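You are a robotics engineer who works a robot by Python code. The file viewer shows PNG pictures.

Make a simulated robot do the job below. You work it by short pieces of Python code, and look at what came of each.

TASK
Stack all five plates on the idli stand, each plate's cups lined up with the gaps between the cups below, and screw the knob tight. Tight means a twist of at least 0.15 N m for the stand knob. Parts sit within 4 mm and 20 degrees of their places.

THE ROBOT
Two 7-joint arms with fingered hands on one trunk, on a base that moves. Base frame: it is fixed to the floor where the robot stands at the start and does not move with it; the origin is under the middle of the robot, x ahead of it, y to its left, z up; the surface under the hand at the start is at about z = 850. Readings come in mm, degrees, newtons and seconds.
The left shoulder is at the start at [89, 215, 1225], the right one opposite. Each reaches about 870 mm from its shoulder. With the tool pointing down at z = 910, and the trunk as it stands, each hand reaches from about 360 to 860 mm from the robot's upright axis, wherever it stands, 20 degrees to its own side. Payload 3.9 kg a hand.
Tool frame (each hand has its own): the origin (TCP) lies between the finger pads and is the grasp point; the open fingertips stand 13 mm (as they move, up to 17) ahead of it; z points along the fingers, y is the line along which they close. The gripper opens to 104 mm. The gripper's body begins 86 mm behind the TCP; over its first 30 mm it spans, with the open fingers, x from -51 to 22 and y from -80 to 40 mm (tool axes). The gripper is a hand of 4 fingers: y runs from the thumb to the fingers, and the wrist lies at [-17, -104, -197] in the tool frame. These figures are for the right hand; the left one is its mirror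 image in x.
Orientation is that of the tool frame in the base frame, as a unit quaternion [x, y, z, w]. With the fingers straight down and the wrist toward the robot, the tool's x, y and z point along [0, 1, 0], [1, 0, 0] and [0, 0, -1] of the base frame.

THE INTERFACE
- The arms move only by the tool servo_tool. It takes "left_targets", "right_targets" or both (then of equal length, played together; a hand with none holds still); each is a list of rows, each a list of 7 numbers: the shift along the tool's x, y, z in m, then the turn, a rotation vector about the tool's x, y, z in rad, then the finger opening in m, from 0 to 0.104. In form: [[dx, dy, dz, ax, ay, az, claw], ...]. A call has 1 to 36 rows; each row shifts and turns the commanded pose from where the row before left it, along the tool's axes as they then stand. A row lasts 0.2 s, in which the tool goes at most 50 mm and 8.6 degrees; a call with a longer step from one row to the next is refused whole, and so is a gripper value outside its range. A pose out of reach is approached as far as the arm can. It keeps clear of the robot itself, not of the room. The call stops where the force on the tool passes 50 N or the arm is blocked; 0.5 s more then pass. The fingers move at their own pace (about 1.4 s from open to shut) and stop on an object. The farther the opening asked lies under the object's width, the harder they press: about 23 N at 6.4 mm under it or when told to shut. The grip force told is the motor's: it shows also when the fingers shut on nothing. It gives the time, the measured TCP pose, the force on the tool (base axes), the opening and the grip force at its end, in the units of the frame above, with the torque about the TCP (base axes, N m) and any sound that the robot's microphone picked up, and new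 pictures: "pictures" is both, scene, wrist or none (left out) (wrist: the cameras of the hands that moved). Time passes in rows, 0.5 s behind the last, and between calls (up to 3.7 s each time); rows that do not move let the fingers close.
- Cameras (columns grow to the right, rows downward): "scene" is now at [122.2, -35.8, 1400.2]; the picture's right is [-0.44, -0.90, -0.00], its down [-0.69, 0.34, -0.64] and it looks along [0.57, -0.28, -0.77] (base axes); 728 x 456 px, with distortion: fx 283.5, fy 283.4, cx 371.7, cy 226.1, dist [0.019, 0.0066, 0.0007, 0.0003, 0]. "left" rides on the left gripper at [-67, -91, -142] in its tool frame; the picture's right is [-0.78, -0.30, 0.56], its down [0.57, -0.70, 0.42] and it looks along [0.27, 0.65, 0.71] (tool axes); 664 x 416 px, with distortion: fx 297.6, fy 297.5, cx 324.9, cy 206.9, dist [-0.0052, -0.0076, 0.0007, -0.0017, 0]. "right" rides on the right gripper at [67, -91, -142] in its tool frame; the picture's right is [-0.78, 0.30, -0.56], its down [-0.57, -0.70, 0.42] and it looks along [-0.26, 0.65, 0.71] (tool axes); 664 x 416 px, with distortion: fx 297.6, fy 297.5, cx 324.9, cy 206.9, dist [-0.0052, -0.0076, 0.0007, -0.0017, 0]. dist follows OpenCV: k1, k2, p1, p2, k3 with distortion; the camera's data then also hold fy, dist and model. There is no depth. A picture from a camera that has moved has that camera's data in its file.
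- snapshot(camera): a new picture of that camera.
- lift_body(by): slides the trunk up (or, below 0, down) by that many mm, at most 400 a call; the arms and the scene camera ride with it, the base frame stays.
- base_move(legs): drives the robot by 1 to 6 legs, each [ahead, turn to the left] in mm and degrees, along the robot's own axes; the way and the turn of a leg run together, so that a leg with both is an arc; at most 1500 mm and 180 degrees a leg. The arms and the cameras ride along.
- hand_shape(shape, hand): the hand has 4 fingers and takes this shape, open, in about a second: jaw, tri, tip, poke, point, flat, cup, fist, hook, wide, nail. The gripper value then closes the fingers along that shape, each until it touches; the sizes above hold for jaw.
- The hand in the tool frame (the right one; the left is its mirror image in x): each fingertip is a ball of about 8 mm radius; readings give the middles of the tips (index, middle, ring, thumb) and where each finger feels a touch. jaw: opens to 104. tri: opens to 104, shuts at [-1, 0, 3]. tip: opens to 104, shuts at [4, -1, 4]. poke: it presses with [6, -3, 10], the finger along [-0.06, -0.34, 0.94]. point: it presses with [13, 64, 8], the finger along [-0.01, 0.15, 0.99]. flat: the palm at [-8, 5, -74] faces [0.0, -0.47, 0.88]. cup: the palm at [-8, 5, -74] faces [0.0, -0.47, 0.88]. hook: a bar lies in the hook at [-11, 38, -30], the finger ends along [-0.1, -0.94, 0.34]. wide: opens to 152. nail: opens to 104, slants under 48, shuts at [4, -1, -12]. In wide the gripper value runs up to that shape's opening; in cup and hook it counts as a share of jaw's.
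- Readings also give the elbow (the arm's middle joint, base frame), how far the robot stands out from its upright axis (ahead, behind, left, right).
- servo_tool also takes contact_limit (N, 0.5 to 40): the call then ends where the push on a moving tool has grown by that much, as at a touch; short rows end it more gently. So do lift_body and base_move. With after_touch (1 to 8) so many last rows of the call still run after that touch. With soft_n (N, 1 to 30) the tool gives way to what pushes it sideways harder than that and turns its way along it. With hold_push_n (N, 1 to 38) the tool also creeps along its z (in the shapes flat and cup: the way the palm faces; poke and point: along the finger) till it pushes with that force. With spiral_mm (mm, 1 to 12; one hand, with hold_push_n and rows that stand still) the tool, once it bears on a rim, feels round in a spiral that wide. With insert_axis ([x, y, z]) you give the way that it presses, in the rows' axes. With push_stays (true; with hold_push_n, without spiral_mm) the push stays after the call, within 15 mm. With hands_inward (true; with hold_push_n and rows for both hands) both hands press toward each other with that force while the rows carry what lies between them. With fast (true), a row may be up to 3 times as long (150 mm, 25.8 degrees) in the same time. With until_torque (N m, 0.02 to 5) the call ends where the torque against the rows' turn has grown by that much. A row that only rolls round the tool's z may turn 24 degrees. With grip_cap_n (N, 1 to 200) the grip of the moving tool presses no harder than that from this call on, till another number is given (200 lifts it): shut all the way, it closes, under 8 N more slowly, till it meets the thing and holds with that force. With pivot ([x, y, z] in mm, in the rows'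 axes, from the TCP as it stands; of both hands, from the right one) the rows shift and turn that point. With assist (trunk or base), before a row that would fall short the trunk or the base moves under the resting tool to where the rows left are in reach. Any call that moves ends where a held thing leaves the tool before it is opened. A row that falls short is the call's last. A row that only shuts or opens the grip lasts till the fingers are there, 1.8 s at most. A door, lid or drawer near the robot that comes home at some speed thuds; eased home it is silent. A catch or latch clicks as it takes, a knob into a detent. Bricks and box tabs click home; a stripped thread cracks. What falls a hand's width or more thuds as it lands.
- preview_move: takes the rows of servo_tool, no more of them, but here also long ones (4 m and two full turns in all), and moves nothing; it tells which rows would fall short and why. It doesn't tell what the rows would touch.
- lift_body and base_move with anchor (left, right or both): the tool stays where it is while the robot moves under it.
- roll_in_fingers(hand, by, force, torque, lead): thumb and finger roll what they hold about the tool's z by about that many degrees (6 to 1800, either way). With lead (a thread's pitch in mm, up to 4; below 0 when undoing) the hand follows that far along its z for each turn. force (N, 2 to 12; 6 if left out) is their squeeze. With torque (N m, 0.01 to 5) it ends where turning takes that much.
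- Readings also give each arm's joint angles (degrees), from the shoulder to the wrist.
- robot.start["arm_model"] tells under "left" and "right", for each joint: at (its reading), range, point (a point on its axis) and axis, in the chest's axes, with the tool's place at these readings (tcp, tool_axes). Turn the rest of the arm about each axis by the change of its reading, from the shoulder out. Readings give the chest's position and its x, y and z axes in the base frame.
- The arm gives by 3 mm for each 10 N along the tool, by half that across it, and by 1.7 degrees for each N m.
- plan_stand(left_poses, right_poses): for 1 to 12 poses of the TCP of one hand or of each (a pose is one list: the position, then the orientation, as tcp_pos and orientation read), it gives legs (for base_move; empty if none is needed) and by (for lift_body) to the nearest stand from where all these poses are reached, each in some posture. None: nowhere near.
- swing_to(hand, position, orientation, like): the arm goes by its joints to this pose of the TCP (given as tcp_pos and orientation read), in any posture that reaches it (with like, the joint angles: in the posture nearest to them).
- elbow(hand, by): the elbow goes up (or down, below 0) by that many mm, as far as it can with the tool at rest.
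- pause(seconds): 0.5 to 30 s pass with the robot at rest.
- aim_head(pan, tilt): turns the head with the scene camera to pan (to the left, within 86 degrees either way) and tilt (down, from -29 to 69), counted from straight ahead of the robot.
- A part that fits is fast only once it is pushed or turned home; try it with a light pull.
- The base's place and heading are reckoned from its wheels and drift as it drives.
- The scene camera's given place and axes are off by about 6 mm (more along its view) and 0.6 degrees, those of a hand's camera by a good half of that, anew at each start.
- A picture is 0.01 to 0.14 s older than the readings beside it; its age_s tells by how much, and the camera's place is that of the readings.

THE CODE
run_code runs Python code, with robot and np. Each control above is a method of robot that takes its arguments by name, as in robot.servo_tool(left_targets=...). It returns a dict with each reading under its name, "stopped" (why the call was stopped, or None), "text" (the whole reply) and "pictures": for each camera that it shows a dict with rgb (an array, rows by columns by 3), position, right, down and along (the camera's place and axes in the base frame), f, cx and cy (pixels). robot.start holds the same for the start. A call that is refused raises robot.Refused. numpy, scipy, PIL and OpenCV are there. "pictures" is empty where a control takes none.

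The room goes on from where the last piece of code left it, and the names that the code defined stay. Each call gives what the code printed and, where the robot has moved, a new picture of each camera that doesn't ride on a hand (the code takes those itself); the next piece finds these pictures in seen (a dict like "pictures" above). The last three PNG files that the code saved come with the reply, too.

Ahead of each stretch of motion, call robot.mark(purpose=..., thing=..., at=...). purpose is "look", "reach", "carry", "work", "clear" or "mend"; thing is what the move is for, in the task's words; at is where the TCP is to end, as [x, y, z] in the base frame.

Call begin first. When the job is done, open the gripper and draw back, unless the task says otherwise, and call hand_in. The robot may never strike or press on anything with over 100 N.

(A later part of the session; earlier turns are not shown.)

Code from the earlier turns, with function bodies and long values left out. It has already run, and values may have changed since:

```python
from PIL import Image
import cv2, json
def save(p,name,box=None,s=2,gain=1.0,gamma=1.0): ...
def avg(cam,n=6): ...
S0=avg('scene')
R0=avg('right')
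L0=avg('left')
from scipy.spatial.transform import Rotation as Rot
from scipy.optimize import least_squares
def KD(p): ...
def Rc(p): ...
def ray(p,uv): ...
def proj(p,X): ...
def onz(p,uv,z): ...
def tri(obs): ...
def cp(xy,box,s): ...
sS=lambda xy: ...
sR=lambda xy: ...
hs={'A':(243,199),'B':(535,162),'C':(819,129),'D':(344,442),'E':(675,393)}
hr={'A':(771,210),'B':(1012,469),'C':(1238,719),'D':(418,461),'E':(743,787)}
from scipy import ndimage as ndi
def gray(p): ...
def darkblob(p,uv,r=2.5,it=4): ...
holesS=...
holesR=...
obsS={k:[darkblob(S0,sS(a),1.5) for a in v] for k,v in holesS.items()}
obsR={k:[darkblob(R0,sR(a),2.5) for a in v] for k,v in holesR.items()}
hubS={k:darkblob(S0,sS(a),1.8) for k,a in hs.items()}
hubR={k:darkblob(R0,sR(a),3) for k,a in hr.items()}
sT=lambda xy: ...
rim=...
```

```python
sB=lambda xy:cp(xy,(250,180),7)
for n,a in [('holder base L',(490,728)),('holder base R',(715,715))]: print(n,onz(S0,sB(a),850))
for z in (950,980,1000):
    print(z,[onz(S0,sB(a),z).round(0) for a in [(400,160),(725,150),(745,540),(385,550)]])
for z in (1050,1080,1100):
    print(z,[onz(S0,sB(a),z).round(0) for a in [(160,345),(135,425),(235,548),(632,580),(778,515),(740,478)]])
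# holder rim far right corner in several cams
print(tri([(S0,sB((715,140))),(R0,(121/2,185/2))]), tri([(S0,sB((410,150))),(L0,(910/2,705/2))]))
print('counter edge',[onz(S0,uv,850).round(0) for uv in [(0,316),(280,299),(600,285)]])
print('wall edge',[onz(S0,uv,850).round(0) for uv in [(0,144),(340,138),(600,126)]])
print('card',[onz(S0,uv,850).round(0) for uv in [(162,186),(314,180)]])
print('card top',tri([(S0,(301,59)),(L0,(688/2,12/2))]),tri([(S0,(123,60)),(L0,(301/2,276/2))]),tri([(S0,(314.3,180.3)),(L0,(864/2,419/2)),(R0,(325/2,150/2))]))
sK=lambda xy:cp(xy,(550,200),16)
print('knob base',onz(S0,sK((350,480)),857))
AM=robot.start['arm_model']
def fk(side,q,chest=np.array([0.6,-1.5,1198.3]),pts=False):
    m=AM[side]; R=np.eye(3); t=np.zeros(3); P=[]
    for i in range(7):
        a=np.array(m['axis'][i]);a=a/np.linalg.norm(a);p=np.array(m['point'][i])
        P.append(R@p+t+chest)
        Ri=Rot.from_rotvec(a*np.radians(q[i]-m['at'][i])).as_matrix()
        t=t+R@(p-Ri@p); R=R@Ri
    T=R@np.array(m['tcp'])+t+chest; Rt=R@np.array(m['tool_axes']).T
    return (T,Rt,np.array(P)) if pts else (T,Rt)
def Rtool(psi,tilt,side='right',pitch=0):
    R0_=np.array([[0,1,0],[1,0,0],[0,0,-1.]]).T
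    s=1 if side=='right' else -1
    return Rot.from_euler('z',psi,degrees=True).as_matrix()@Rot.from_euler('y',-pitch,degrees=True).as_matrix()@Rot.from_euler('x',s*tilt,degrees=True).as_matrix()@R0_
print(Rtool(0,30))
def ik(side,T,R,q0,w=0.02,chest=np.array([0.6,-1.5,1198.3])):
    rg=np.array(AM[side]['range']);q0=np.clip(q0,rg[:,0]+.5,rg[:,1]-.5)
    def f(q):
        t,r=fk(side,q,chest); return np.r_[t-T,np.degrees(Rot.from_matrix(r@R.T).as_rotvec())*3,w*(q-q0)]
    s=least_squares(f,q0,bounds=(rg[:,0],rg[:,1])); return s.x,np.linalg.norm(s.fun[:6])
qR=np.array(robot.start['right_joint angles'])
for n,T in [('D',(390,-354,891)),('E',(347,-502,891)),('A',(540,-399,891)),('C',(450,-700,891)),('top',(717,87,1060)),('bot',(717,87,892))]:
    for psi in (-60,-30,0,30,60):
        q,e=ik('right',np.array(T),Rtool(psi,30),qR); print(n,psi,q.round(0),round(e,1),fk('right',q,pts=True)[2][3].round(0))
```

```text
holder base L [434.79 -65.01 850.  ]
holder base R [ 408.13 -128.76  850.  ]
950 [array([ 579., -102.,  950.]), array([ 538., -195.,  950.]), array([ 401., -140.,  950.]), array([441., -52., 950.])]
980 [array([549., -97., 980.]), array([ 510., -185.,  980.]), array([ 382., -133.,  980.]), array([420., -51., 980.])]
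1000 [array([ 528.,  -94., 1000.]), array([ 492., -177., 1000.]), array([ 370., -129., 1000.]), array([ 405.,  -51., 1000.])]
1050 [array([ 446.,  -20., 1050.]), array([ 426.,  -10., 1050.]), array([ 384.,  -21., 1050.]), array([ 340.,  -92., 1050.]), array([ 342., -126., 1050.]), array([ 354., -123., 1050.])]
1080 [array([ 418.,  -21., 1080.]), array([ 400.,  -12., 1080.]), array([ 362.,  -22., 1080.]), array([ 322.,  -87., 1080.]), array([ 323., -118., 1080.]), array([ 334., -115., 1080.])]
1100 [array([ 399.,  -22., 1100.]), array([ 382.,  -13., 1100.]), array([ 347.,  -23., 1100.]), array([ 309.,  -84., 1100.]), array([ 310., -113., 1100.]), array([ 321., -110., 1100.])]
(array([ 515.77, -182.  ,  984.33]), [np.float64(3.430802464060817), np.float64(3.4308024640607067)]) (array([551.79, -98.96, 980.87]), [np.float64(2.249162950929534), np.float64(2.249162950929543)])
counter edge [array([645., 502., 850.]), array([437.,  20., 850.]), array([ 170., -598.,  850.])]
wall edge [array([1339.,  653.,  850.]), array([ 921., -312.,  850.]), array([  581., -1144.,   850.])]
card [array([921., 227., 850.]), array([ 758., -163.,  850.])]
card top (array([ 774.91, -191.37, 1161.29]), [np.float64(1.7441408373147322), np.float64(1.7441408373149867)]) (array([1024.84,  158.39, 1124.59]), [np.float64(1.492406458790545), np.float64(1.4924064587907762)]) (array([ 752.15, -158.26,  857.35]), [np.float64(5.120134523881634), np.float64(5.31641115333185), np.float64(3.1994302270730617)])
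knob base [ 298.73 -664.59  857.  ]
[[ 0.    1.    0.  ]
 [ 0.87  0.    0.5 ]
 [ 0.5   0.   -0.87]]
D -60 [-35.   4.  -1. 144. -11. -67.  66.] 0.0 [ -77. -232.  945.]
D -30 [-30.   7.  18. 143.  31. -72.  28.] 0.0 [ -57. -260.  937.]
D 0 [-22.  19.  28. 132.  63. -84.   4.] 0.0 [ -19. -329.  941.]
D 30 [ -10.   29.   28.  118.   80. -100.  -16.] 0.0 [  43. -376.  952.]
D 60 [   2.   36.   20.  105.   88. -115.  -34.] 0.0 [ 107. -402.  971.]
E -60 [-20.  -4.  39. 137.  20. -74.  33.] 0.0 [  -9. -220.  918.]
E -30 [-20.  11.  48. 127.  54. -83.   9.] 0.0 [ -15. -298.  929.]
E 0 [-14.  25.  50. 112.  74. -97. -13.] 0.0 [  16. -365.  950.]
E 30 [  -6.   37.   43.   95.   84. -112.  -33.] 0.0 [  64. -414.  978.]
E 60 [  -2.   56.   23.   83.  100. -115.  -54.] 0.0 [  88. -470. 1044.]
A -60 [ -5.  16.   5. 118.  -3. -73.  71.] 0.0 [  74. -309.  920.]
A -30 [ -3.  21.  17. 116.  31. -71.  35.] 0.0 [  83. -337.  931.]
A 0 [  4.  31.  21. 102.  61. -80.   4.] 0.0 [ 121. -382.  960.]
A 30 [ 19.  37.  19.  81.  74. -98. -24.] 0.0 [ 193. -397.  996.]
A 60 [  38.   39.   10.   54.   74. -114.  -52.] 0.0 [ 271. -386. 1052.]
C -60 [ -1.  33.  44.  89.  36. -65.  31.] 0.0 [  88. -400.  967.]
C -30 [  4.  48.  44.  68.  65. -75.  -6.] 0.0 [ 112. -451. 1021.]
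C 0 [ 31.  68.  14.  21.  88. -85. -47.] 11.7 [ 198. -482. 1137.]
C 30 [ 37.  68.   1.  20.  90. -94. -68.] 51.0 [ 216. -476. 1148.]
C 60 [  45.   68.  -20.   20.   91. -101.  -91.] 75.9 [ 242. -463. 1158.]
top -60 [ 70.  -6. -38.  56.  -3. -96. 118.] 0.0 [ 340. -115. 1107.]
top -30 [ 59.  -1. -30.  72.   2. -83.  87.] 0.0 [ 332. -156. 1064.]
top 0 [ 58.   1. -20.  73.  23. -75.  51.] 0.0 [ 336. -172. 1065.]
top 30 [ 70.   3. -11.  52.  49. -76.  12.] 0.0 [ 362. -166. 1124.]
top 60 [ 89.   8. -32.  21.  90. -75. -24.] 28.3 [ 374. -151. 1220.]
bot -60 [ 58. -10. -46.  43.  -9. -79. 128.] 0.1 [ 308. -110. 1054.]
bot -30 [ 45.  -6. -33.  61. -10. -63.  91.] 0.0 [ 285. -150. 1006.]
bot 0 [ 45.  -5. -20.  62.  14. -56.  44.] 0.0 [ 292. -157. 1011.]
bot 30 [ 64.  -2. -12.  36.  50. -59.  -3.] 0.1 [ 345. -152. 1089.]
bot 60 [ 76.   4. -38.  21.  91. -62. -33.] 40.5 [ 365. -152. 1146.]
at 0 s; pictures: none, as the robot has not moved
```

```python
def quat(R): return Rot.from_matrix(R).as_quat()
def pose(r,side): return np.array(r[side+'_tcp_pos'],float),Rot.from_quat(r[side+'_orientation']).as_matrix()
def rowto(T0,R0_,T1,R1,g):
    return list(R0_.T@(T1-T0)/1000)+list(Rot.from_matrix(R0_.T@R1).as_rotvec())+[g]
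T0,Rr0=pose(robot.start,'right')
T1,R1=np.array([390,-354,892.]),Rtool(-20,30)
T2,R2=np.array([420,-354,1070.]),Rtool(-20,30)
T3,R3=np.array([717,87,1070.]),Rtool(-10,30)
T4,R4=np.array([717,87,892.]),Rtool(-10,30)
pv=robot.preview_move(right_targets=[rowto(T0,Rr0,T1,R1,.05),rowto(T1,R1,T2,R2,.05),rowto(T2,R2,T3,R3,.05),rowto(T3,R3,T4,R4,.05)])
print(pv)
def ike(side,T,R,q0,ez,chest=np.array([0.6,-1.5,1198.3])):
    rg=np.array(AM[side]['range']);q0=np.clip(q0,rg[:,0]+.5,rg[:,1]-.5)
    def f(q):
        t,r,P=fk(side,q,chest,True); return np.r_[t-T,np.degrees(Rot.from_matrix(r@R.T).as_rotvec())*3,0.1*(P[3][2]-ez),0.002*(q-q0)]
    s=least_squares(f,q0,bounds=(rg[:,0],rg[:,1])); return s.x,np.linalg.norm(s.fun[:6])
for n,T,psis in [('D',(390,-354,891),(-60,-30,0)),('C',(450,-700,891),(-60,-30)),('top',(717,87,1060),(-20,10)),('bot',(717,87,892),(-20,10))]:
    for psi in psis:
        q=qR
        for ez in (1080,1150,1220,1290):
            q,e=ike('right',np.array(T),Rtool(psi,30),q,ez); P=fk('right',q,pts=True)[2]; print(n,psi,q.round(0),round(e,1),P[3].round(0),P[5].round(0))
```

```text
{'stopped': None, 'text': 'right hand would fall short: row 2, 3, 4 (row 2: joint 4, 6 at its end (1 is at the shoulder); short by 68.0 mm and 0.0 degrees; another posture of the arm reaches the last pose; with assist the robot looks for a place from which the rows are in reach)\nright fingertips at the last pose, as now bent (base frame): [[777.0, 90.0, 894.0], [775.0, 70.0, 882.0], [770.0, 48.0, 873.0], [658.0, 99.0, 890.0]]', 'right hand would fall short': 'row 2, 3, 4 (row 2: joint 4, 6 at its end (1 is at the shoulder); short by 68.0 mm and 0.0 degrees; another posture of the arm reaches the last pose; with assist the robot looks for a place from which the rows are in reach)',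 'right fingertips at the last pose, as now bent (base frame)': [[777.0, 90.0, 894.0], [775.0, 70.0, 882.0], [770.0, 48.0, 873.0], [658.0, 99.0, 890.0]], 'pictures': {}}
D -60 [-44.  55.  -5. 144.  -7. -62. 116.] 0.0 [ -82. -447. 1080.] [ 240. -320. 1053.]
D -60 [-48.  73.  -4. 144.  -7. -59. 134.] 0.0 [ -47. -489. 1150.] [ 240. -320. 1053.]
D -60 [-56.  90.   1. 143.  -8. -57. 152.] 0.0 [   1. -507. 1220.] [ 240. -320. 1053.]
D -60 [-66.  99.  10. 142.  -8. -56. 162.] 0.6 [  31. -507. 1256.] [ 240. -319. 1053.]
D -30 [-48.  50.  11. 142.  30. -42.  66.] 0.0 [-105. -431. 1080.] [ 243. -399. 1053.]
D -30 [-56.  66.  12. 140.  21. -31.  87.] 0.0 [ -85. -471. 1150.] [ 243. -399. 1053.]
D -30 [-66.  80.  16. 136.   2. -22. 115.] 0.1 [ -51. -493. 1214.] [ 243. -399. 1053.]
D -30 [-66.  81.  16. 135.   2. -22. 116.] 1.0 [ -49. -494. 1215.] [ 244. -399. 1053.]
D 0 [-41.  55.  22. 132.  80. -49.  15.] 0.0 [ -66. -456. 1080.] [ 286. -467. 1053.]
D 0 [-49.  70.  23. 132.  87. -35.  17.] 0.0 [ -53. -487. 1150.] [ 286. -467. 1053.]
D 0 [-61.  84.  29. 131.  97. -22.  15.] 0.0 [ -23. -502. 1220.] [ 286. -467. 1053.]
D 0 [-66.  88.  33. 130. 102. -18.  13.] 0.6 [ -11. -503. 1240.] [ 286. -467. 1053.]
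C -60 [-25.  62.  22.  90.  56. -40.  58.] 0.0 [   2. -482. 1080.] [ 300. -666. 1053.]
C -60 [-35.  77.  13.  90.  60. -27.  71.] 0.0 [   3. -504. 1150.] [ 300. -666. 1053.]
C -60 [-43.  93.   3.  89.  53. -10.  97.] 0.0 [  31. -512. 1220.] [ 300. -666. 1053.]
C -60 [-44.  99.  -5.  84.  26.  -1. 131.] 1.3 [  48. -511. 1240.] [ 301. -666. 1054.]
C -30 [-10.  64.  26.  68.  92. -58.  -2.] 0.0 [  62. -490. 1080.] [ 303. -745. 1053.]
C -30 [-15.  80.   8.  66. 119. -45.  -7.] 0.0 [  59. -511. 1150.] [ 303. -745. 1053.]
C -30 [  7.  97. -39.  60. 163. -39. -28.] 0.0 [ 103. -513. 1220.] [ 303. -745. 1053.]
C -30 [  8.  98. -41.  60. 164. -38. -28.] 1.2 [ 104. -512. 1223.] [ 304. -744. 1054.]
top -20 [ 61.  10. -38.  77.  19. -77.  84.] 0.0 [ 348. -203. 1080.] [ 580.   17. 1222.]
top -20 [ 73.  25. -60.  81.  38. -69. 101.] 0.0 [ 372. -256. 1150.] [ 580.   17. 1222.]
top -20 [ 86.  33. -80.  83.  50. -59. 112.] 0.0 [ 377. -270. 1220.] [ 580.   17. 1222.]
top -20 [ 102.   35. -100.   85.   60.  -48.  122.] 0.0 [ 370. -258. 1290.] [ 580.   17. 1222.]
top 10 [ 61.   5. -21.  69.  35. -73.  41.] 0.0 [ 347. -185. 1080.] [ 634.  -42. 1222.]
top 10 [ 72.  27. -52.  74.  61. -57.  57.] 0.0 [ 370. -265. 1150.] [ 634.  -42. 1222.]
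top 10 [ 85.  35. -75.  76.  77. -43.  64.] 0.0 [ 375. -282. 1220.] [ 634.  -42. 1222.]
top 10 [101.  36. -98.  76.  95. -29.  66.] 0.0 [ 369. -265. 1290.] [ 634.  -42. 1222.]
bot -20 [ 61.  19. -70.  70.  24. -53. 108.] 0.0 [ 348. -244. 1080.] [ 580.   17. 1054.]
bot -20 [ 77.  25. -93.  72.  35. -45. 125.] 0.0 [ 373. -249. 1150.] [ 580.   17. 1054.]
bot -20 [  93.   23. -117.   73.   43.  -34.  143.] 0.0 [ 382. -221. 1220.] [ 580.   17. 1054.]
bot -20 [ 108.   12. -144.   73.   42.  -18.  172.] 0.3 [ 370. -156. 1276.] [ 580.   17. 1054.]
bot 10 [ 60.  19. -58.  64.  54. -41.  53.] 0.0 [ 348. -246. 1080.] [ 634.  -42. 1054.]
bot 10 [ 75.  26. -87.  66.  68. -26.  68.] 0.0 [ 372. -257. 1150.] [ 634.  -42. 1054.]
bot 10 [  92.   24. -117.   66.   81.   -9.   83.] 0.0 [ 382. -225. 1220.] [ 634.  -42. 1054.]
bot 10 [ 107.   10. -147.   66.  101.   11.   93.] 0.5 [ 370. -150. 1263.] [ 633.  -42. 1054.]
at 0 s; pictures: scene
```

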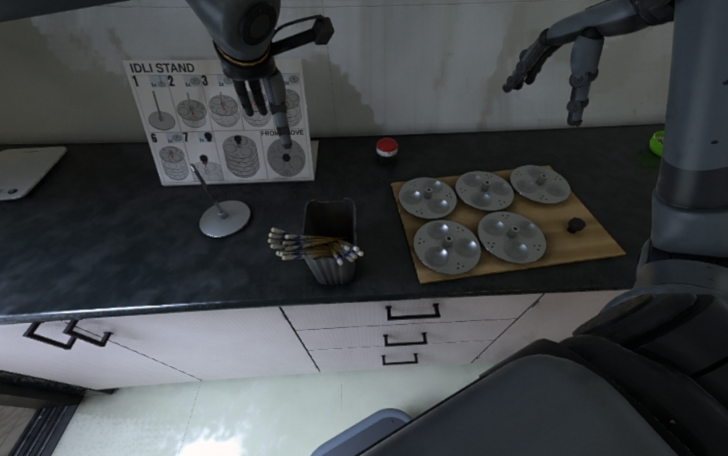

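```python
def show(r,sides=('right',)):
    print('t',r.get('time'),'stopped',r.get('stopped'))
    for s in sides:
        for k in ('tcp_pos','orientation','force','moment','grip_width','grasp_force','fingertips','joint angles','elbow'):
            if s+'_'+k in r: print(' ',s,k,r[s+'_'+k])
    known={a+'_'+k for a in('left','right') for k in ('tcp_pos','orientation','force','moment','grip_width','grasp_force','fingertips','joint angles','elbow','shape')}|{'time','stopped','text','pictures','stands out','chest axes','head pan, tilt','trunk travel left (down, up)'}
    for k in r:
        if k not in known: print(' ',k,':',r[k])
robot.mark(purpose='reach',thing='first plate',at=[390,-354,892])
r=robot.lift_body(by=100); show(r,('left','right'))
r=robot.hand_shape(shape='tip',hand='right'); show(r)
last=r
def snap(c): return robot.snapshot(camera=c)['pictures'][c]
S1=snap('scene');R1=snap('right');L1=snap('left')
save(R1,'r.png',s=2,gamma=.7);save(L1,'l.png',s=2,gamma=.7)
```

```text
t 1.8 stopped None
  left tcp_pos [600.5, -81.9, 1231.0]
  left orientation [0.707, 0.707, -0.001, -0.001]
  left force [0.0, -0.7, 0.2]
  left moment [0.01, 0.04, -0.02]
  left grip_width 103.8
  left grasp_force 0.1
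  left fingertips [[-11.1, 59.4, 3.1], [10.6, 59.5, 4.7], [35.1, 59.5, -0.4], [-0.7, -59.6, 1.6]]
  left joint angles [113.1, 35.9, -88.0, 75.0, -95.3, 72.2, -114.3]
  left elbow [350.6, 242.9, 1452.1]
  right tcp_pos [398.9, -457.4, 1281.0]
  right orientation [0.707, 0.707, 0.0, 0.001]
  right force [0.4, 0.5, 0.7]
  right moment [-0.04, 0.01, 0.0]
  right grip_width 103.5
  right grasp_force 0.0
  right fingertips [[12.0, 59.0, 2.9], [-10.9, 59.6, 3.6], [-34.5, 58.8, -0.7], [0.1, -59.8, 1.2]]
  right joint angles [6.9, 59.5, 46.2, 128.8, 74.5, -115.1, 17.5]
  right elbow [118.7, -479.5, 1171.5]
  robot x, y, heading : [-2.5, 0.3, 0.2]
  chest position : [0.8, -1.4, 1295.9]
t 2.7 stopped None
  right tcp_pos [397.8, -457.0, 1281.6]
  right orientation [0.707, 0.707, 0.0, 0.001]
  right force [0.0, 0.6, 0.5]
  right moment [0.0, -0.01, 0.0]
  right grip_width 98.4
  right grasp_force 0.1
  right fingertips [[11.9, 57.6, 2.7], [-10.4, -3.4, -41.3], [-29.9, -7.3, -48.6], [0.1, -59.8, 1.2]]
  right joint angles [6.9, 59.6, 46.2, 128.8, 74.6, -115.1, 17.5]
  right elbow [118.7, -479.5, 1171.5]
  robot x, y, heading : [-2.5, 0.3, 0.2]
  chest position : [0.2, 0.0, 1296.1]
at 3 s; pictures: scene, r.png, l.png
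```

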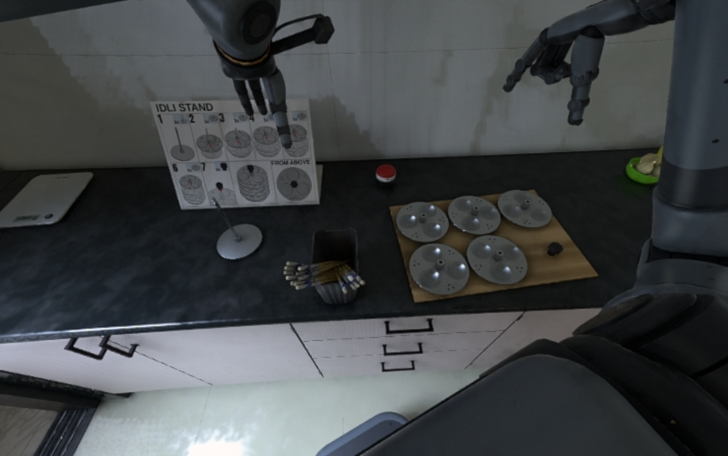

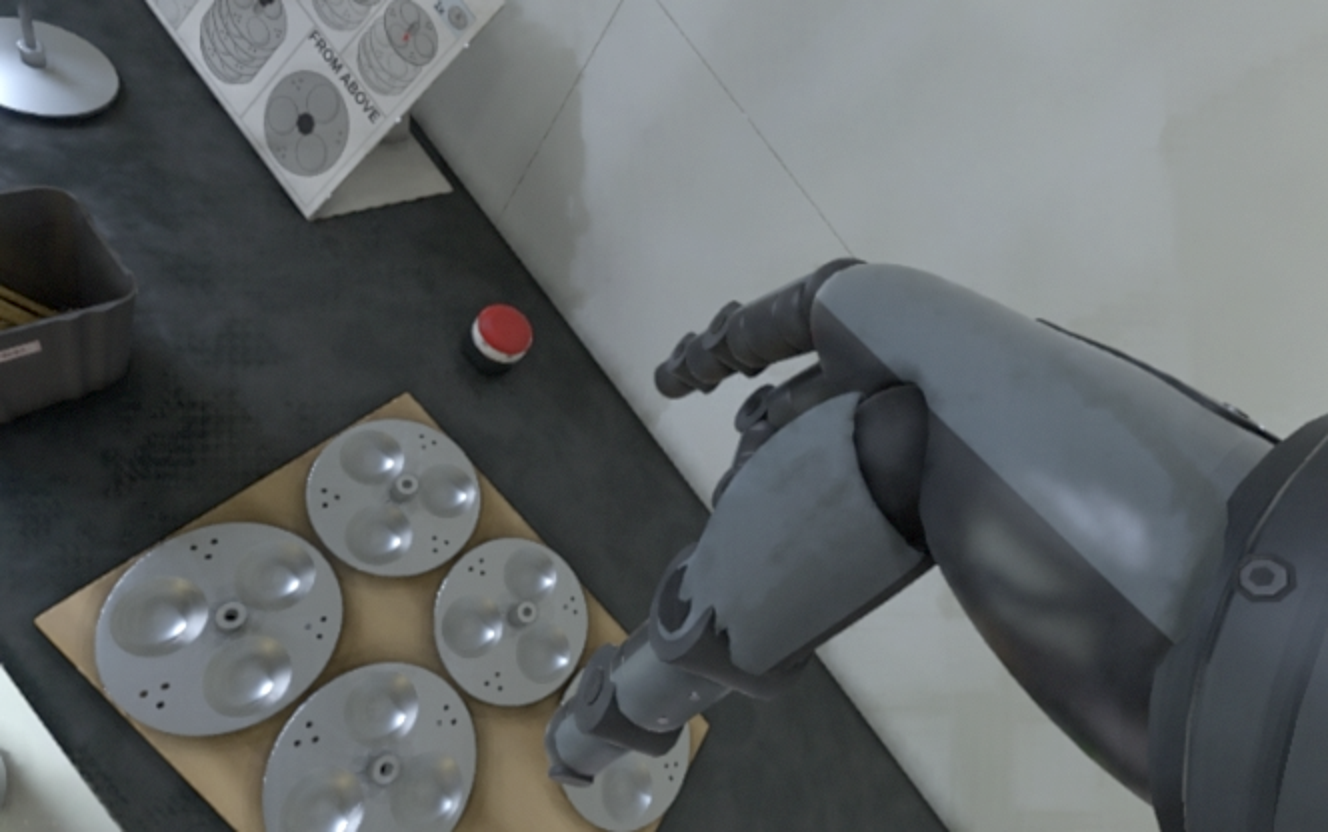

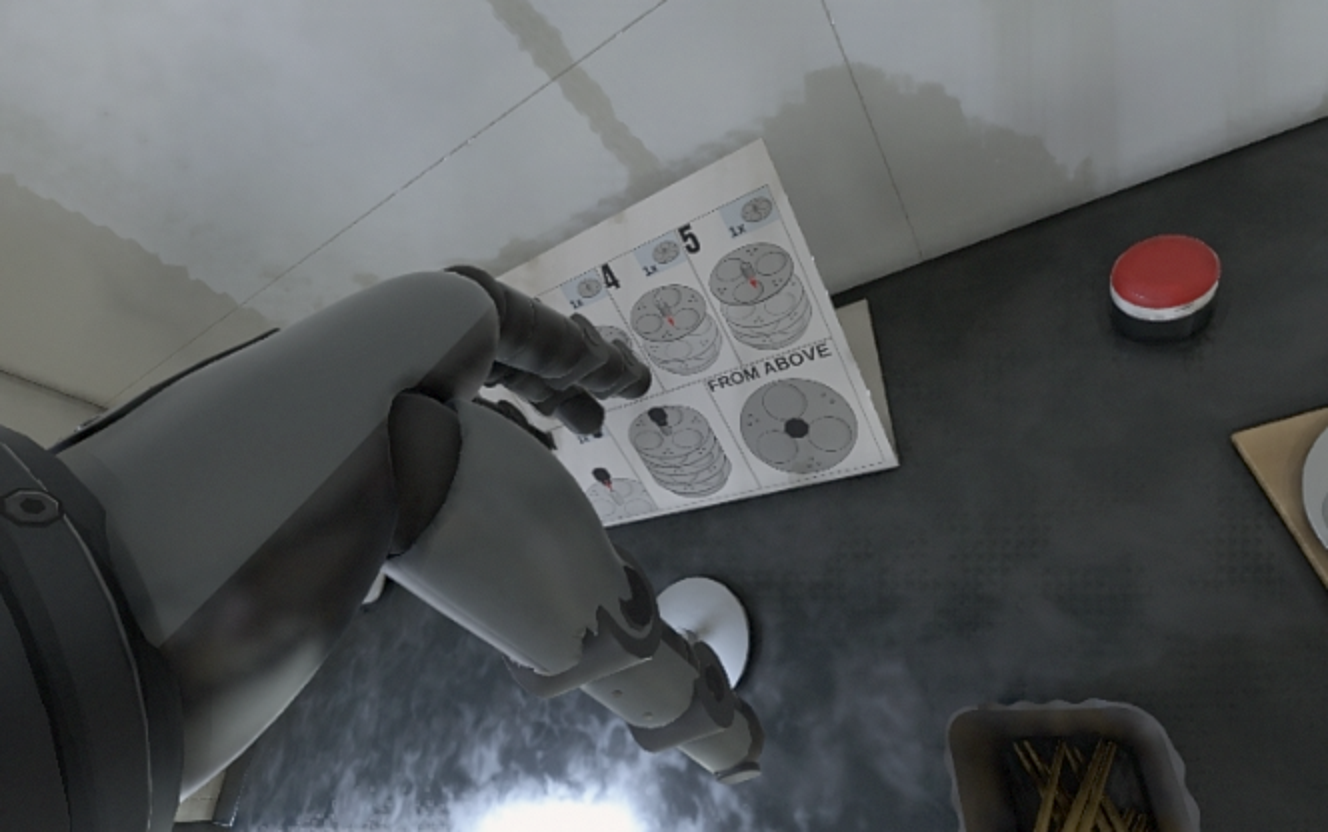

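```python
def corr(p,c):
    q=dict(p); R=Rc(p); Rn=R@Rot.from_rotvec(np.radians(c[3:6])).as_matrix()
    q['position']=np.array(p['position'])+R@c[:3]; q['right'],q['down'],q['along']=Rn.T; return q
def holes_local(g):
    r1,r2,da=g[:3]; out=[]
    for k in range(3):
        for r_,a in ((r1,0),(r2,-da),(r2,da)):
            t=np.radians(120*k+a); out.append([r_*np.cos(t),r_*np.sin(t),0])
    out.append([0,0,g[3]]); return np.array(out)
def plate_pts(x,y,z,yaw,g): return holes_local(g)@Rot.from_euler('z',yaw,degrees=True).as_matrix().T+[x,y,z]
PL={'A':[540,-399,8.1],'B':[496,-550,68.1],'C':[450,-700,23.3],'D':[390,-354,53],'E':[346,-502,89]}
G=np.array([52,62,6,26.]); ZP=875.
CAL={'scene':np.zeros(6),'left':np.zeros(6),'right':np.zeros(6)}
OBS=[] # (cam,pic,plate,idx,uv,sigma)
for cam,p,ob,hb in (('scene',S0,obsS,hubS),('right',R0,obsR,hubR)):
    for k in 'ABCDE':
        pr=proj(p,plate_pts(PL[k][0],PL[k][1],ZP,PL[k][2],G)); pr=pr+(hb[k]-pr[9])
        for uv in ob[k]:
            d=np.linalg.norm(pr[:9]-uv,axis=1); OBS.append((cam,p,k,int(d.argmin()),uv,0.25))
        OBS.append((cam,p,k,9,hb[k],0.4))
PTS={};POBS=[] # free points
def bundle(verbose=True):
    global G,ZP
    keys=list(PL);pk=list(PTS);cams=list(CAL)
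    x0=np.r_[np.concatenate([CAL[c] for c in cams]),np.concatenate([PL[k] for k in keys]),G,ZP,np.concatenate([PTS[k] for k in pk]) if pk else []]
    groups={}
    for o in OBS: groups.setdefault(id(o[1]),[o[0],o[1],[],[]])[2].append(o)
    for o in POBS: groups.setdefault(id(o[1]),[o[0],o[1],[],[]])[3].append(o)
    gl=list(groups.values()); n0=len(x0); x0=np.r_[x0,np.zeros(6*len(gl))]
    def un(x):
        cal={c:x[6*i:6*i+6] for i,c in enumerate(cams)}; pl={k:x[18+3*i:21+3*i] for i,k in enumerate(keys)}
        return cal,pl,x[33:37],x[37],{k:x[38+3*i:41+3*i] for i,k in enumerate(pk)}
    def f(x):
        cal,pl,g,zp,pts=un(x); res=[]
        P={k:plate_pts(pl[k][0],pl[k][1],zp,pl[k][2],g) for k in keys}
        for j,(cam,p,os_,ps_) in enumerate(gl):
            e=x[n0+6*j:n0+6*j+6]; q=corr(p,cal[cam]+e)
            X=[P[o[2]][o[3]] for o in os_]+[pts[o[2]] for o in ps_]
            uv=np.array([o[4] for o in os_]+[o[3] for o in ps_]); sg=np.array([o[5] for o in os_]+[o[4] for o in ps_])
            res.append(((proj(q,X)-uv)/sg[:,None]).ravel()); res.append(e/np.array([.3,.3,.3,.05,.05,.05]))
        for c in cams:
            s=1 if c=='scene' else .6
            res.append(cal[c]/(s*np.array([3.5,3.5,6,.4,.4,.4])))
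        return np.concatenate(res)
    s=least_squares(f,x0,loss='soft_l1',x_scale='jac')
    cal,pl,g,zp,pts=un(s.x); CAL.update(cal);PL.update({k:list(v) for k,v in pl.items()});G=g;ZP=zp;PTS.update(pts)
    sd=np.sqrt(np.diag(np.linalg.inv(s.jac.T@s.jac)))
    if verbose:
        print('rms',s.fun.std(),'n',len(s.fun))
        for i,c in enumerate(cams): print(c,cal[c],'+-',sd[6*i:6*i+6])
        for i,k in enumerate(keys): print(k,pl[k],'+-',sd[18+3*i:21+3*i])
        print('G',g,'ZP',zp,sd[33:38])
        for i,k in enumerate(pk): print(k,pts[k],sd[38+3*i:41+3*i])
bundle(False)
def addplates(cam,p,keys,mask=None,sig=0.25,tol=1.5):
    q=corr(p,CAL[cam]); g=gray(p); n=0
    for k in keys:
        X=plate_pts(PL[k][0],PL[k][1],ZP,PL[k][2],G); pr=proj(q,X)
        for i,(uv,x) in enumerate(zip(pr,X)):
            dep=(x-q['position'])@q['along']
            if dep<50 or not(5<uv[0]<g.shape[1]-6 and 5<uv[1]<g.shape[0]-6): continue
            if mask is not None and mask[int(uv[1]),int(uv[0])]: continue
            rad=max(1.5,(2.2 if i<9 else 4.5)*p['f']/dep+0.7)
            b=darkblob(p,uv,rad)
            if np.linalg.norm(b-uv)<tol and np.linalg.norm(b-uv)>1e-6: OBS.append((cam,p,k,i,b,sig if i<9 else 2*sig)); n+=1
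    return n
maskR=np.zeros((416,664),np.uint8)
cv2.fillPoly(maskR,[(np.array([(645,370),(720,295),(850,250),(1328,400),(1328,832),(1130,832),(900,590),(790,705),(680,750),(590,795),(535,770),(545,700),(640,600),(700,500),(735,400),(660,405)])/2).astype(np.int32)],1)
print(addplates('scene',S1,'ABCDE'),addplates('right',R1,'ABCDE',maskR))
bundle()
save(S1,'a.png',(200,190,380,320),7,gamma=.6)
save(R1,'r.png',(0,0,110,110),8,gamma=.7)
```

```text
50 40
rms 0.4738119218556291 n 410
scene [-1.57 -4.76 -0.97 -0.72 -0.3  -0.21] +- [2.55 2.91 3.36 0.1  0.19 0.21]
left [ 0. -0.  0.  0.  0.  0.] +- [2.1  2.1  3.6  0.24 0.24 0.24]
right [-0.57  1.14  0.01 -0.35 -0.48  0.02] +- [2.09 2.29 3.14 0.21 0.16 0.19]
A [ 537.35 -396.52    8.07] +- [3.23 2.71 0.27]
B [ 493.18 -547.55   68.04] +- [3.32 2.84 0.28]
C [ 447.43 -697.69   23.04] +- [3.56 3.23 0.29]
D [ 386.8  -351.29   53.03] +- [2.96 2.4  0.27]
E [ 344.08 -502.05   90.  ] +- [3.08 2.52 0.28]
G [51.98 61.93  6.   24.71] ZP 871.6676135008342 [0.27 0.31 0.04 0.42 3.87]
at 3 s; pictures: a.png, r.png
```

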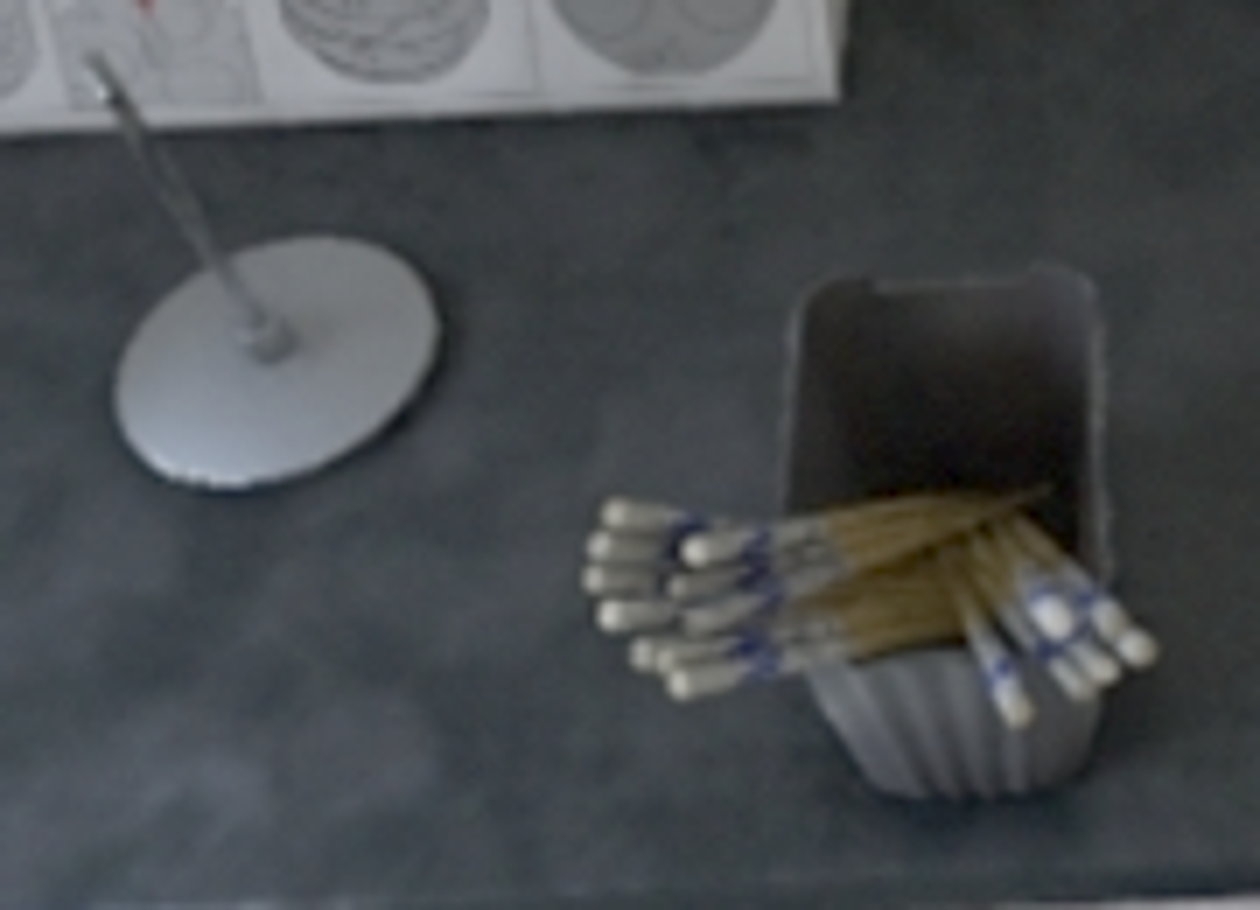

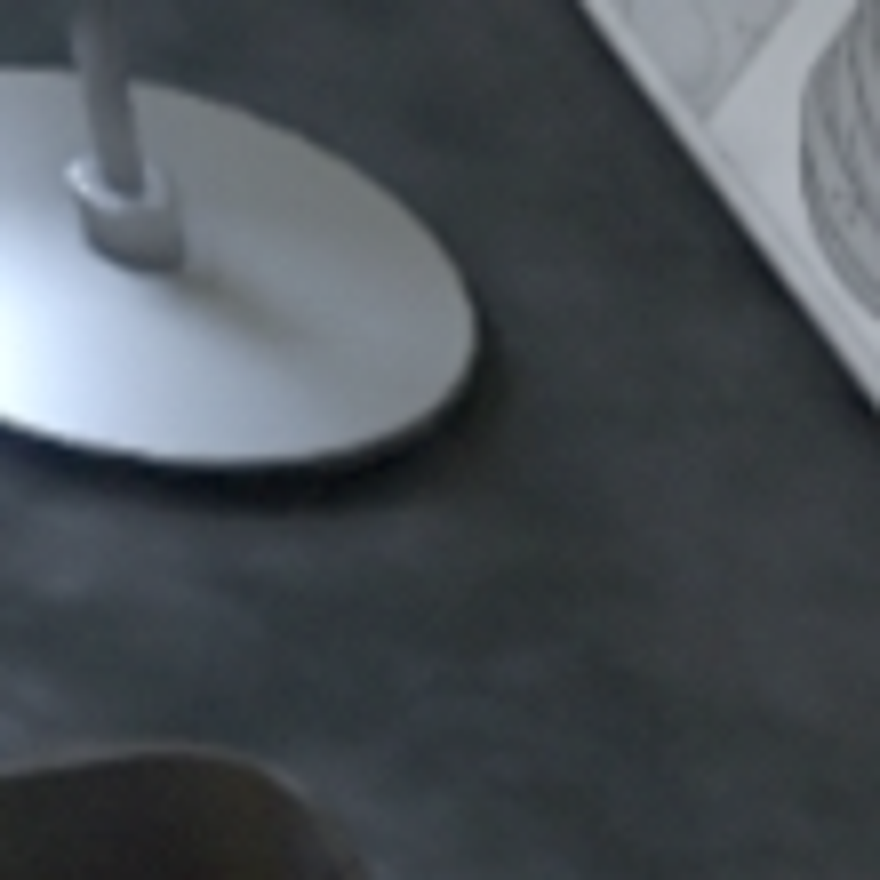

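```python
C_=lambda cam,p:corr(p,CAL[cam])
s1=lambda xy:cp(xy,(200,190),7)
for a,b in [((163,347),(618,512)),((260,397),(697,549)),((240,546),(682,682)),((632,580),(1015,710)),((778,515),(1138,647)),((742,480),(1107,612)),((680,476),(1052,615))]:
    print(tri([(C_('scene',S0),sB(a)),(C_('scene',S1),s1(b))]))
print('collar top',tri([(C_('scene',S0),sT((514,628))),(C_('scene',S1),s1((258,326))),(C_('right',R1),cp((118,180),(0,0),8))]))
print('tip',tri([(C_('scene',S0),sT((218,150))),(C_('scene',S1),s1((95,58)))]))
# rim radii
from scipy.ndimage import map_coordinates
def rimscan(cam,p,c,z,r0,r1,angs,sign=-1,chan=None):
    q=C_(cam,p); g=gray(p) if chan is None else np.asarray(p['rgb'],np.float32)[...,chan]; out=[]
    rs=np.arange(r0,r1,.2)
    for a in angs:
        X=np.c_[c[0]+rs*np.cos(np.radians(a)),c[1]+rs*np.sin(np.radians(a)),np.full(len(rs),z)]
        uv=proj(q,X); v=map_coordinates(g,[uv[:,1],uv[:,0]],order=3,mode='nearest'); d=sign*ndi.gaussian_filter1d(v,3,order=1)
        out.append(rs[d.argmax()])
    return np.array(out)
for k in 'ABCDE': print(k,rimscan('scene',S1,PL[k],ZP,66,80,range(0,360,30),chan=2))
print('hub D',rimscan('right',R0,PL['D'],ZP+G[3],2,7,range(0,360,30),1),rimscan('right',R0,PL['D'],ZP+G[3],6,12,range(0,360,30),-1))
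# camera in tool frame
def cam_in_tool(p,T,R): return R.T@(np.array(p['position'])-T),R.T@Rc(p)
CT={'left':cam_in_tool(L1,*pose(last,'left')),'right':cam_in_tool(R1,*pose(last,'right'))}
def virt(side,T,R):
    p=dict(L1 if side=='left' else R1); p['position']=T+R@CT[side][0]; p['right'],p['down'],p['along']=(R@CT[side][1]).T; return p
ST=np.array([717,88.])
qL=np.array(last['left_joint angles']); CH=np.array(last['chest position'])
ims=[]
for T,psi,pitch,tilt in [((700,300,1030),-45,20,0),((690,270,1050),-50,15,10),((670,280,1040),-55,25,10),((690,250,1080),-40,10,0)]:
    T=np.array(T,float);R=Rtool(psi,tilt,'left',pitch); v=virt('left',T,R)
    q,e=ik('left',T,R,qL,chest=CH); print(T,psi,pitch,q.round(0),round(e,1),fk('left',q,CH,True)[2][3].round(0),'cam',v['position'].round(0))
    im=np.asarray(L1['rgb']).astype(np.uint8).copy()
    cv2.polylines(im,[proj(v,[[*ST,z] for z in (856,1022)]).astype(np.int32)],False,(255,0,0),2)
    for z,rr in ((856,62),(1035,73)):
        cv2.polylines(im,[proj(v,[[ST[0]+rr*np.cos(a),ST[1]+rr*np.sin(a),z] for a in np.linspace(0,6.28,30)]).astype(np.int32)],True,(0,255,0),1)
    ims.append(im)
Image.fromarray(np.vstack([np.hstack(ims[:2]),np.hstack(ims[2:])])).save('a.png')
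```

```text
(array([ 436.87,  -16.58, 1058.91]), [np.float64(0.10292900223537864), np.float64(0.10292900223536297)])
(array([ 428.97,  -31.73, 1040.92]), [np.float64(0.03349500170806915), np.float64(0.033495001708077364)])
(array([ 398.52,  -16.64, 1031.47]), [np.float64(0.06570723274323843), np.float64(0.06570723274324705)])
(array([ 356.3 ,  -92.01, 1025.  ]), [np.float64(0.08563665519424271), np.float64(0.0856366551942493)])
(array([ 362.18, -129.93, 1017.77]), [np.float64(0.20584278660861527), np.float64(0.20584278660864336)])
(array([ 378.61, -127.82, 1011.84]), [np.float64(0.17802042470365337), np.float64(0.17802042470372384)])
(array([ 377.01, -111.85, 1025.78]), [np.float64(0.5006841625165244), np.float64(0.5006841625165938)])
collar top (array([707.26,  94.54, 879.97]), [np.float64(0.7855020940417566), np.float64(0.6398974501469553), np.float64(0.9913494971189611)])
tip (array([ 715.14,   94.84, 1021.11]), [np.float64(0.6143505281617754), np.float64(0.6143505281617002)])
A [74.6 74.6 74.8 74.4 75.  75.6 76.2 75.4 75.8 75.4 70.  75.8]
B [75.4 75.  75.6 76.2 77.8 76.4 76.  74.6 75.4 75.4 75.  75.2]
C [75.  74.8 75.6 77.2 75.6 74.8 75.6 75.  75.4 75.4 74.2 76.2]
D [75.4 75.2 75.6 75.6 75.4 75.2 74.6 75.  75.6 75.2 74.4 74. ]
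E [75.4 74.8 75.8 76.  75.6 74.2 75.2 74.2 74.4 70.2 75.2 76.2]
hub D [4.8 4.8 4.4 4.2 4.  4.  4.  4.  4.2 4.4 4.8 4.6] [9.2 9.  8.6 8.8 8.4 8.6 8.8 9.  9.2 9.4 9.4 9.4]
[ 700.  300. 1030.] -45 20 [  98.   59. -134.   60. -149.  -40.  -99.] 0.0 [ 320.  383. 1382.] cam [ 558.  348. 1133.]
[ 690.  270. 1050.] -50 15 [  99.   52. -137.   50. -155.  -55.  -85.] 0.0 [ 340.  352. 1379.] cam [ 577.  341. 1173.]
[ 670.  280. 1040.] -55 25 [  91.   58. -127.   49. -153.  -61.  -96.] 0.0 [ 327.  383. 1351.] cam [ 552.  377. 1139.]
[ 690.  250. 1080.] -40 10 [  91.   76. -106.   88.  -90.   17. -172.] 57.2 [ 265.  441. 1380.] cam [ 559.  272. 1205.]
at 3 s; pictures: a.png
```

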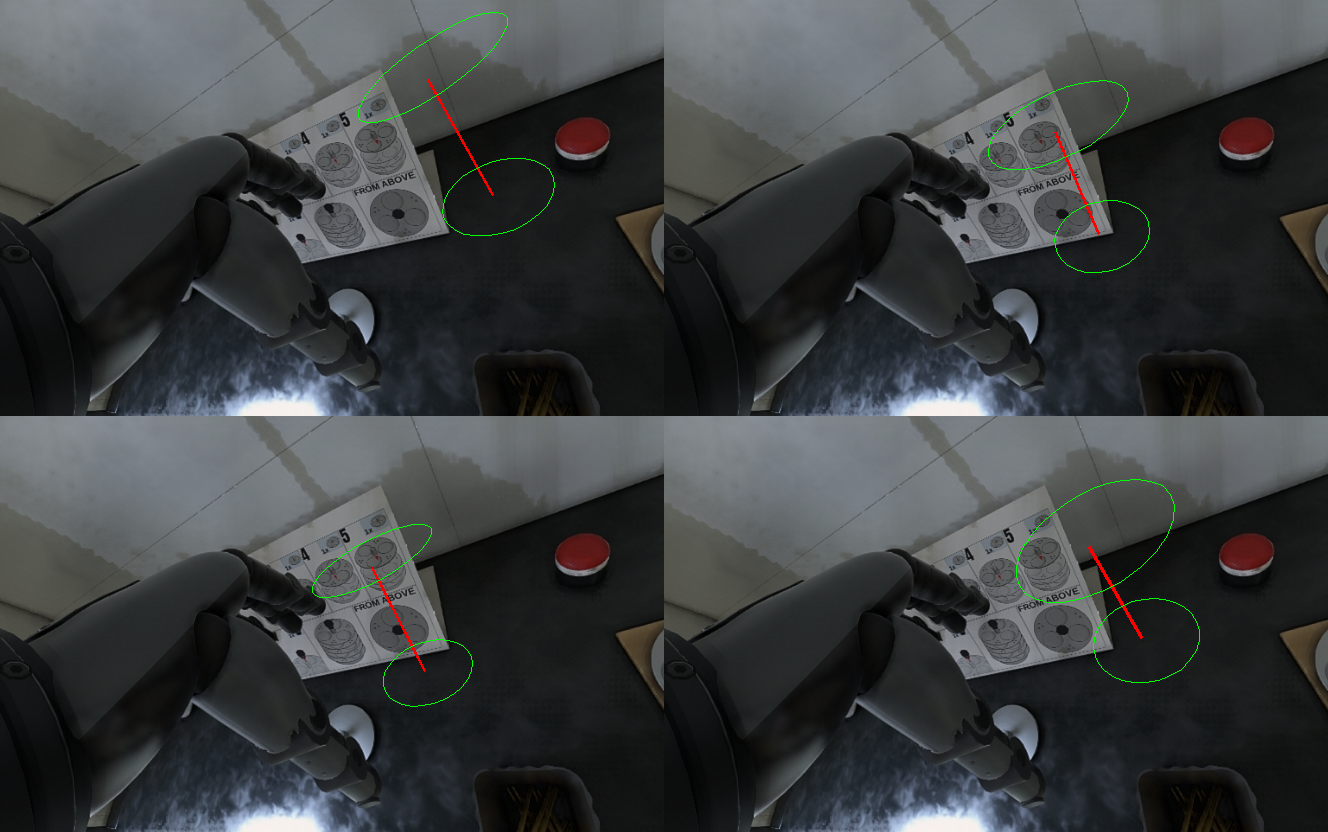

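```python
from scipy.interpolate import CubicSpline, PchipInterpolator
from scipy.spatial.transform import Slerp
CMD={s:pose(last,s) for s in('left','right')}; GR={'left':.104,'right':.104}
def path(side,wps,vmax=42,wmax=7,n=None,ease=True):
    """wps: list of (T,R,grip). returns rows, poses"""
    Ts=[CMD[side][0]]+[np.array(w[0],float) for w in wps]; Rs=[CMD[side][1]]+[w[1] for w in wps]; gs=[GR[side]]+[w[2] for w in wps]
    seg=[max(np.linalg.norm(Ts[i+1]-Ts[i])/vmax,np.degrees(Rot.from_matrix(Rs[i].T@Rs[i+1]).magnitude())/wmax,1e-3) for i in range(len(wps))]
    s=np.r_[0,np.cumsum(seg)]
    fT=PchipInterpolator(s,np.array(Ts)) ; fR=Slerp(s,Rot.from_matrix(np.array(Rs)))
    N=n or max(1,int(np.ceil(s[-1]))+(2 if ease and s[-1]>1.5 else 0))
    while True:
        w=np.ones(N)
        if ease and N>=5: w[0]=w[-1]=.35;w[1]=w[-2]=.72
        elif ease and N>=3: w[0]=w[-1]=.6
        u=np.clip(np.r_[0,np.cumsum(w)]/w.sum()*s[-1],0,s[-1])
        P=fT(u);Q=fR(u).as_matrix();g=np.interp(u,s,gs)
        rows=[rowto(P[i],Q[i],P[i+1],Q[i+1],float(g[i+1])) for i in range(N)]
        a=np.array(rows)
        if np.linalg.norm(a[:,:3],axis=1).max()<.0495 and np.degrees(np.linalg.norm(a[:,3:6],axis=1).max())<8.5: break
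        if n: raise ValueError('too fast')
        N+=1
    return [[float(x) for x in r_] for r_ in rows],list(zip(P[1:],Q[1:]))
LOG=[]
def go(right=None,left=None,preview=False,vmax=42,wmax=7,hold=0,ease=True,**kw):
    global last
    W={s:w for s,w in(('right',right),('left',left)) if w}
    N=max(len(path(s,w,vmax,wmax,ease=ease)[0]) for s,w in W.items())
    PR={s:path(s,w,vmax,wmax,N,ease=ease) for s,w in W.items()}
    args={s+'_targets':PR[s][0]+[[0,0,0,0,0,0,W[s][-1][2]]]*hold for s in W}
    if preview:
        print(N,robot.preview_move(**args)['text']); return PR
    kw.setdefault('pictures','none')
    r=robot.servo_tool(**args,**kw); last=r; LOG.append(r)
    for s in W:
        GR[s]=W[s][-1][2]
        CMD[s]=pose(r,s) if r['stopped'] else PR[s][1][-1]
        T,R=pose(r,s); print(s,'meas-cmd',T-PR[s][1][-1][0],np.degrees(Rot.from_matrix(R@PR[s][1][-1][1].T).as_rotvec()))
    show(r,tuple(W)); return r
def simq(side,poses,q):
    out=[]
    for T,R in poses:
        q,e=ik(side,T,R,q,chest=CH); out.append((q,e,fk(side,q,CH,True)[2][3]))
    return out
RL=Rtool(-50,5,'left',25); TL=np.array([680,290,1040.])
wl=[((630,150,1190),Rtool(-22,2,'left',14),.104),(TL,RL,.104)]
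Rg=Rtool(0,30); PIN=np.array([4,-1,4.])
hubE=np.array([*PL['E'][:2],ZP+16])
wr=[(hubE+[0,0,55]-Rg@PIN,Rg,.044)]
PR=go(right=wr,left=wl,preview=True)
for s in PR:
    for (T,R),(q,e,el) in zip(PR[s][1],simq(s,PR[s][1],np.array(last[s+'_joint angles']))): print(s,T.round(0),q.round(0),round(e,1),el.round(0))
```

```text
13 left hand would fall short: row 8, 9, 10, 11, 12, 13 (row 8: joint 7 at its end (1 is at the shoulder); short by 16.0 mm and 3.0 degrees; another posture of the arm reaches the last pose; with assist the robot looks for a place from which the rows are in reach)
left fingertips at the last pose, as now bent (base frame): [[707.0, 241.0, 1064.0], [725.0, 254.0, 1061.0], [743.0, 270.0, 1063.0], [646.0, 332.0, 1014.0]]
right fingertips at the last pose, as now bent (base frame): [[402.0, -496.0, 947.0], [341.0, -538.0, 973.0], [337.0, -558.0, 971.0], [284.0, -507.0, 943.0]]
right [ 396. -459. 1271.] [   5.   58.   47.  129.   74. -114.   17.] 0.0 [ 112. -478. 1164.]
right [ 393. -462. 1249.] [   3.   54.   48.  130.   73. -113.   15.] 0.0 [ 102. -470. 1146.]
right [ 388. -466. 1219.] [  -0.   49.   49.  131.   72. -111.   13.] 0.0 [  88. -456. 1123.]
right [ 383. -471. 1189.] [  -4.   44.   49.  131.   71. -109.   10.] 0.0 [  73. -441. 1104.]
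right [ 379. -475. 1158.] [  -6.   40.   49.  130.   70. -107.    6.] 0.0 [  59. -426. 1088.]
right [ 374. -480. 1128.] [  -9.   36.   49.  129.   69. -105.    3.] 0.0 [  46. -411. 1076.]
right [ 369. -485. 1098.] [ -10.   32.   49.  127.   69. -103.   -0.] 0.0 [  36. -397. 1066.]
right [ 364. -489. 1067.] [ -12.   29.   49.  124.   69. -100.   -4.] 0.0 [  27. -384. 1058.]
right [ 360. -494. 1037.] [-13.  27.  49. 121.  69. -99.  -8.] 0.0 [  21. -373. 1052.]
right [ 355. -498. 1007.] [-14.  25.  48. 117.  70. -97. -11.] 0.0 [  18. -365. 1048.]
right [ 350. -503.  977.] [-14.  24.  48. 112.  71. -96. -15.] 0.0 [  16. -359. 1044.]
right [ 347. -506.  955.] [-14.  23.  48. 108.  71. -95. -18.] 0.0 [  17. -356. 1043.]
right [ 345. -508.  944.] [-14.  23.  48. 106.  71. -94. -19.] 0.0 [  17. -355. 1042.]
left [ 601.  -66. 1232.] [ 113.   40.  -88.   79.  -96.   71. -115.] 0.0 [ 346.  262. 1451.]
left [ 604.  -34. 1230.] [ 111.   47.  -88.   85.  -97.   67. -118.] 0.0 [ 338.  298. 1449.]
left [ 608.    9. 1225.] [ 108.   56.  -88.   92.  -99.   61. -122.] 0.0 [ 321.  342. 1443.]
left [ 613.   50. 1218.] [ 105.   64.  -88.   96.  -99.   55. -128.] 0.0 [ 302.  380. 1434.]
left [ 618.   88. 1210.] [ 102.   71.  -89.   99.  -98.   48. -136.] 0.0 [ 280.  411. 1422.]
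left [ 625.  123. 1199.] [  98.   77.  -89.  100.  -95.   41. -146.] 0.0 [ 259.  435. 1410.]
left [ 631.  156. 1188.] [  92.   82.  -88.   99.  -88.   33. -161.] 0.0 [ 241.  453. 1395.]
left [ 639.  186. 1171.] [  64.   81.  -60.   97.  -89.   36. -172.] 10.5 [ 229.  473. 1332.]
left [ 647.  215. 1146.] [  69.   85.  -71.   98.  -90.   26. -172.] 33.8 [ 219.  477. 1347.]
left [ 657.  242. 1115.] [  82.   86.  -94.   98.  -90.   11. -172.] 55.1 [ 220.  472. 1371.]
left [ 668.  266. 1080.] [ 111.   62. -145.   72. -140.  -41. -100.] 0.0 [ 299.  383. 1433.]
left [ 676.  283. 1053.] [ 102.   60. -141.   62. -140.  -49. -103.] 0.0 [ 316.  383. 1396.]
left [ 680.  290. 1040.] [  97.   58. -139.   56. -141.  -53. -104.] 0.0 [ 323.  380. 1376.]
at 3 s; pictures: scene
```

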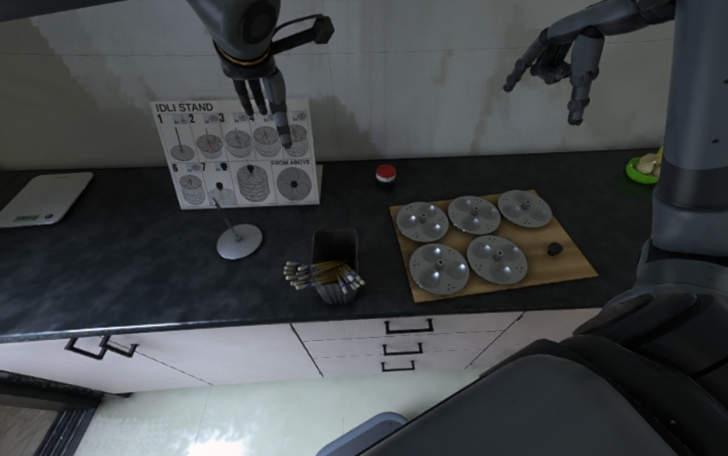

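```python
qL=np.array(last['left_joint angles'])
nC=np.array([.922,-.385,0]); 
def handpts(side,T,R):
    s=1 if side=='right' else -1
    P=np.array([[12,66,10],[-11,70,10],[-40,70,5],[0,-66,10],[25,40,-80],[-51,40,-80],[67,-91,-142],[-17,-104,-197]])*[s,1,1]
    return P@R.T+T
sols=[]
rng=np.random.default_rng(0)
for q0 in ([40,30,0,55,70,-70,-40],[40,30,0,55,-110,70,140],[40,30,0,55,-110,70,-170],[97,58,-139,56,-141,-53,-104]):
    for ez in (1130,1200,1280,1360):
        q,e=ike('left',TL,RL,np.array(q0,float),ez,CH)
        if e<.5:
            dev=0;mind=1e9;minr=1e9;rot=0;Rp=None
            for t in np.linspace(0,1,21):
                T,R=fk('left',qL+t*(q-qL),CH); A=CMD['left'][0]; d=(TL-A)/np.linalg.norm(TL-A)
                dev=max(dev,np.linalg.norm(np.cross(T-A,d))); H=handpts('left',T,R)
                mind=min(mind,(-(H-[758,-163,0])@nC).min()); minr=min(minr,np.linalg.norm(H-[712,94,1022],axis=1).min())
                if Rp is not None: rot+=np.degrees(Rot.from_matrix(Rp.T@R).magnitude())
                Rp=R
            print(q.round(0),'elbow',fk('left',q,CH,True)[2][3].round(0),'dev',round(dev),'card',round(mind),'rod',round(minr),'rot',round(rot))
```

```text
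[ 32.  40.  -1.  75.  88. -70. -50.] elbow [ 247.  391. 1130.] dev 369 card -9 rod 144 rot 353
[ 38.  59. -27.  74. 116. -54. -54.] elbow [ 241.  444. 1200.] dev 342 card -6 rod 144 rot 349
[ 58.  70. -62.  71. 148. -44. -69.] elbow [ 259.  454. 1280.] dev 338 card -11 rod 144 rot 347
[ 34.  37.   4.  51. -90.  73. 107.] elbow [ 260.  377. 1130.] dev 116 card 61 rod 87 rot 323
[ 41.  59. -43.  55. -42.  54. 100.] elbow [ 250.  438. 1200.] dev 82 card 81 rod 59 rot 321
[ 61.  70. -89.  65.   2.  44.  81.] elbow [ 262.  452. 1280.] dev 57 card 105 rod 67 rot 319
[  91.   66. -138.   73.   46.   47.   57.] elbow [ 297.  417. 1360.] dev 47 card 111 rod 74 rot 316
[  90.   65. -119.   60. -160.  -48.  -96.] elbow [ 305.  409. 1360.] dev 177 card -14 rod 120 rot 83
[  90.   65. -119.   60. -160.  -48.  -96.] elbow [ 305.  409. 1360.] dev 177 card -14 rod 119 rot 83
at 3 s; pictures: none, as the robot has not moved
```

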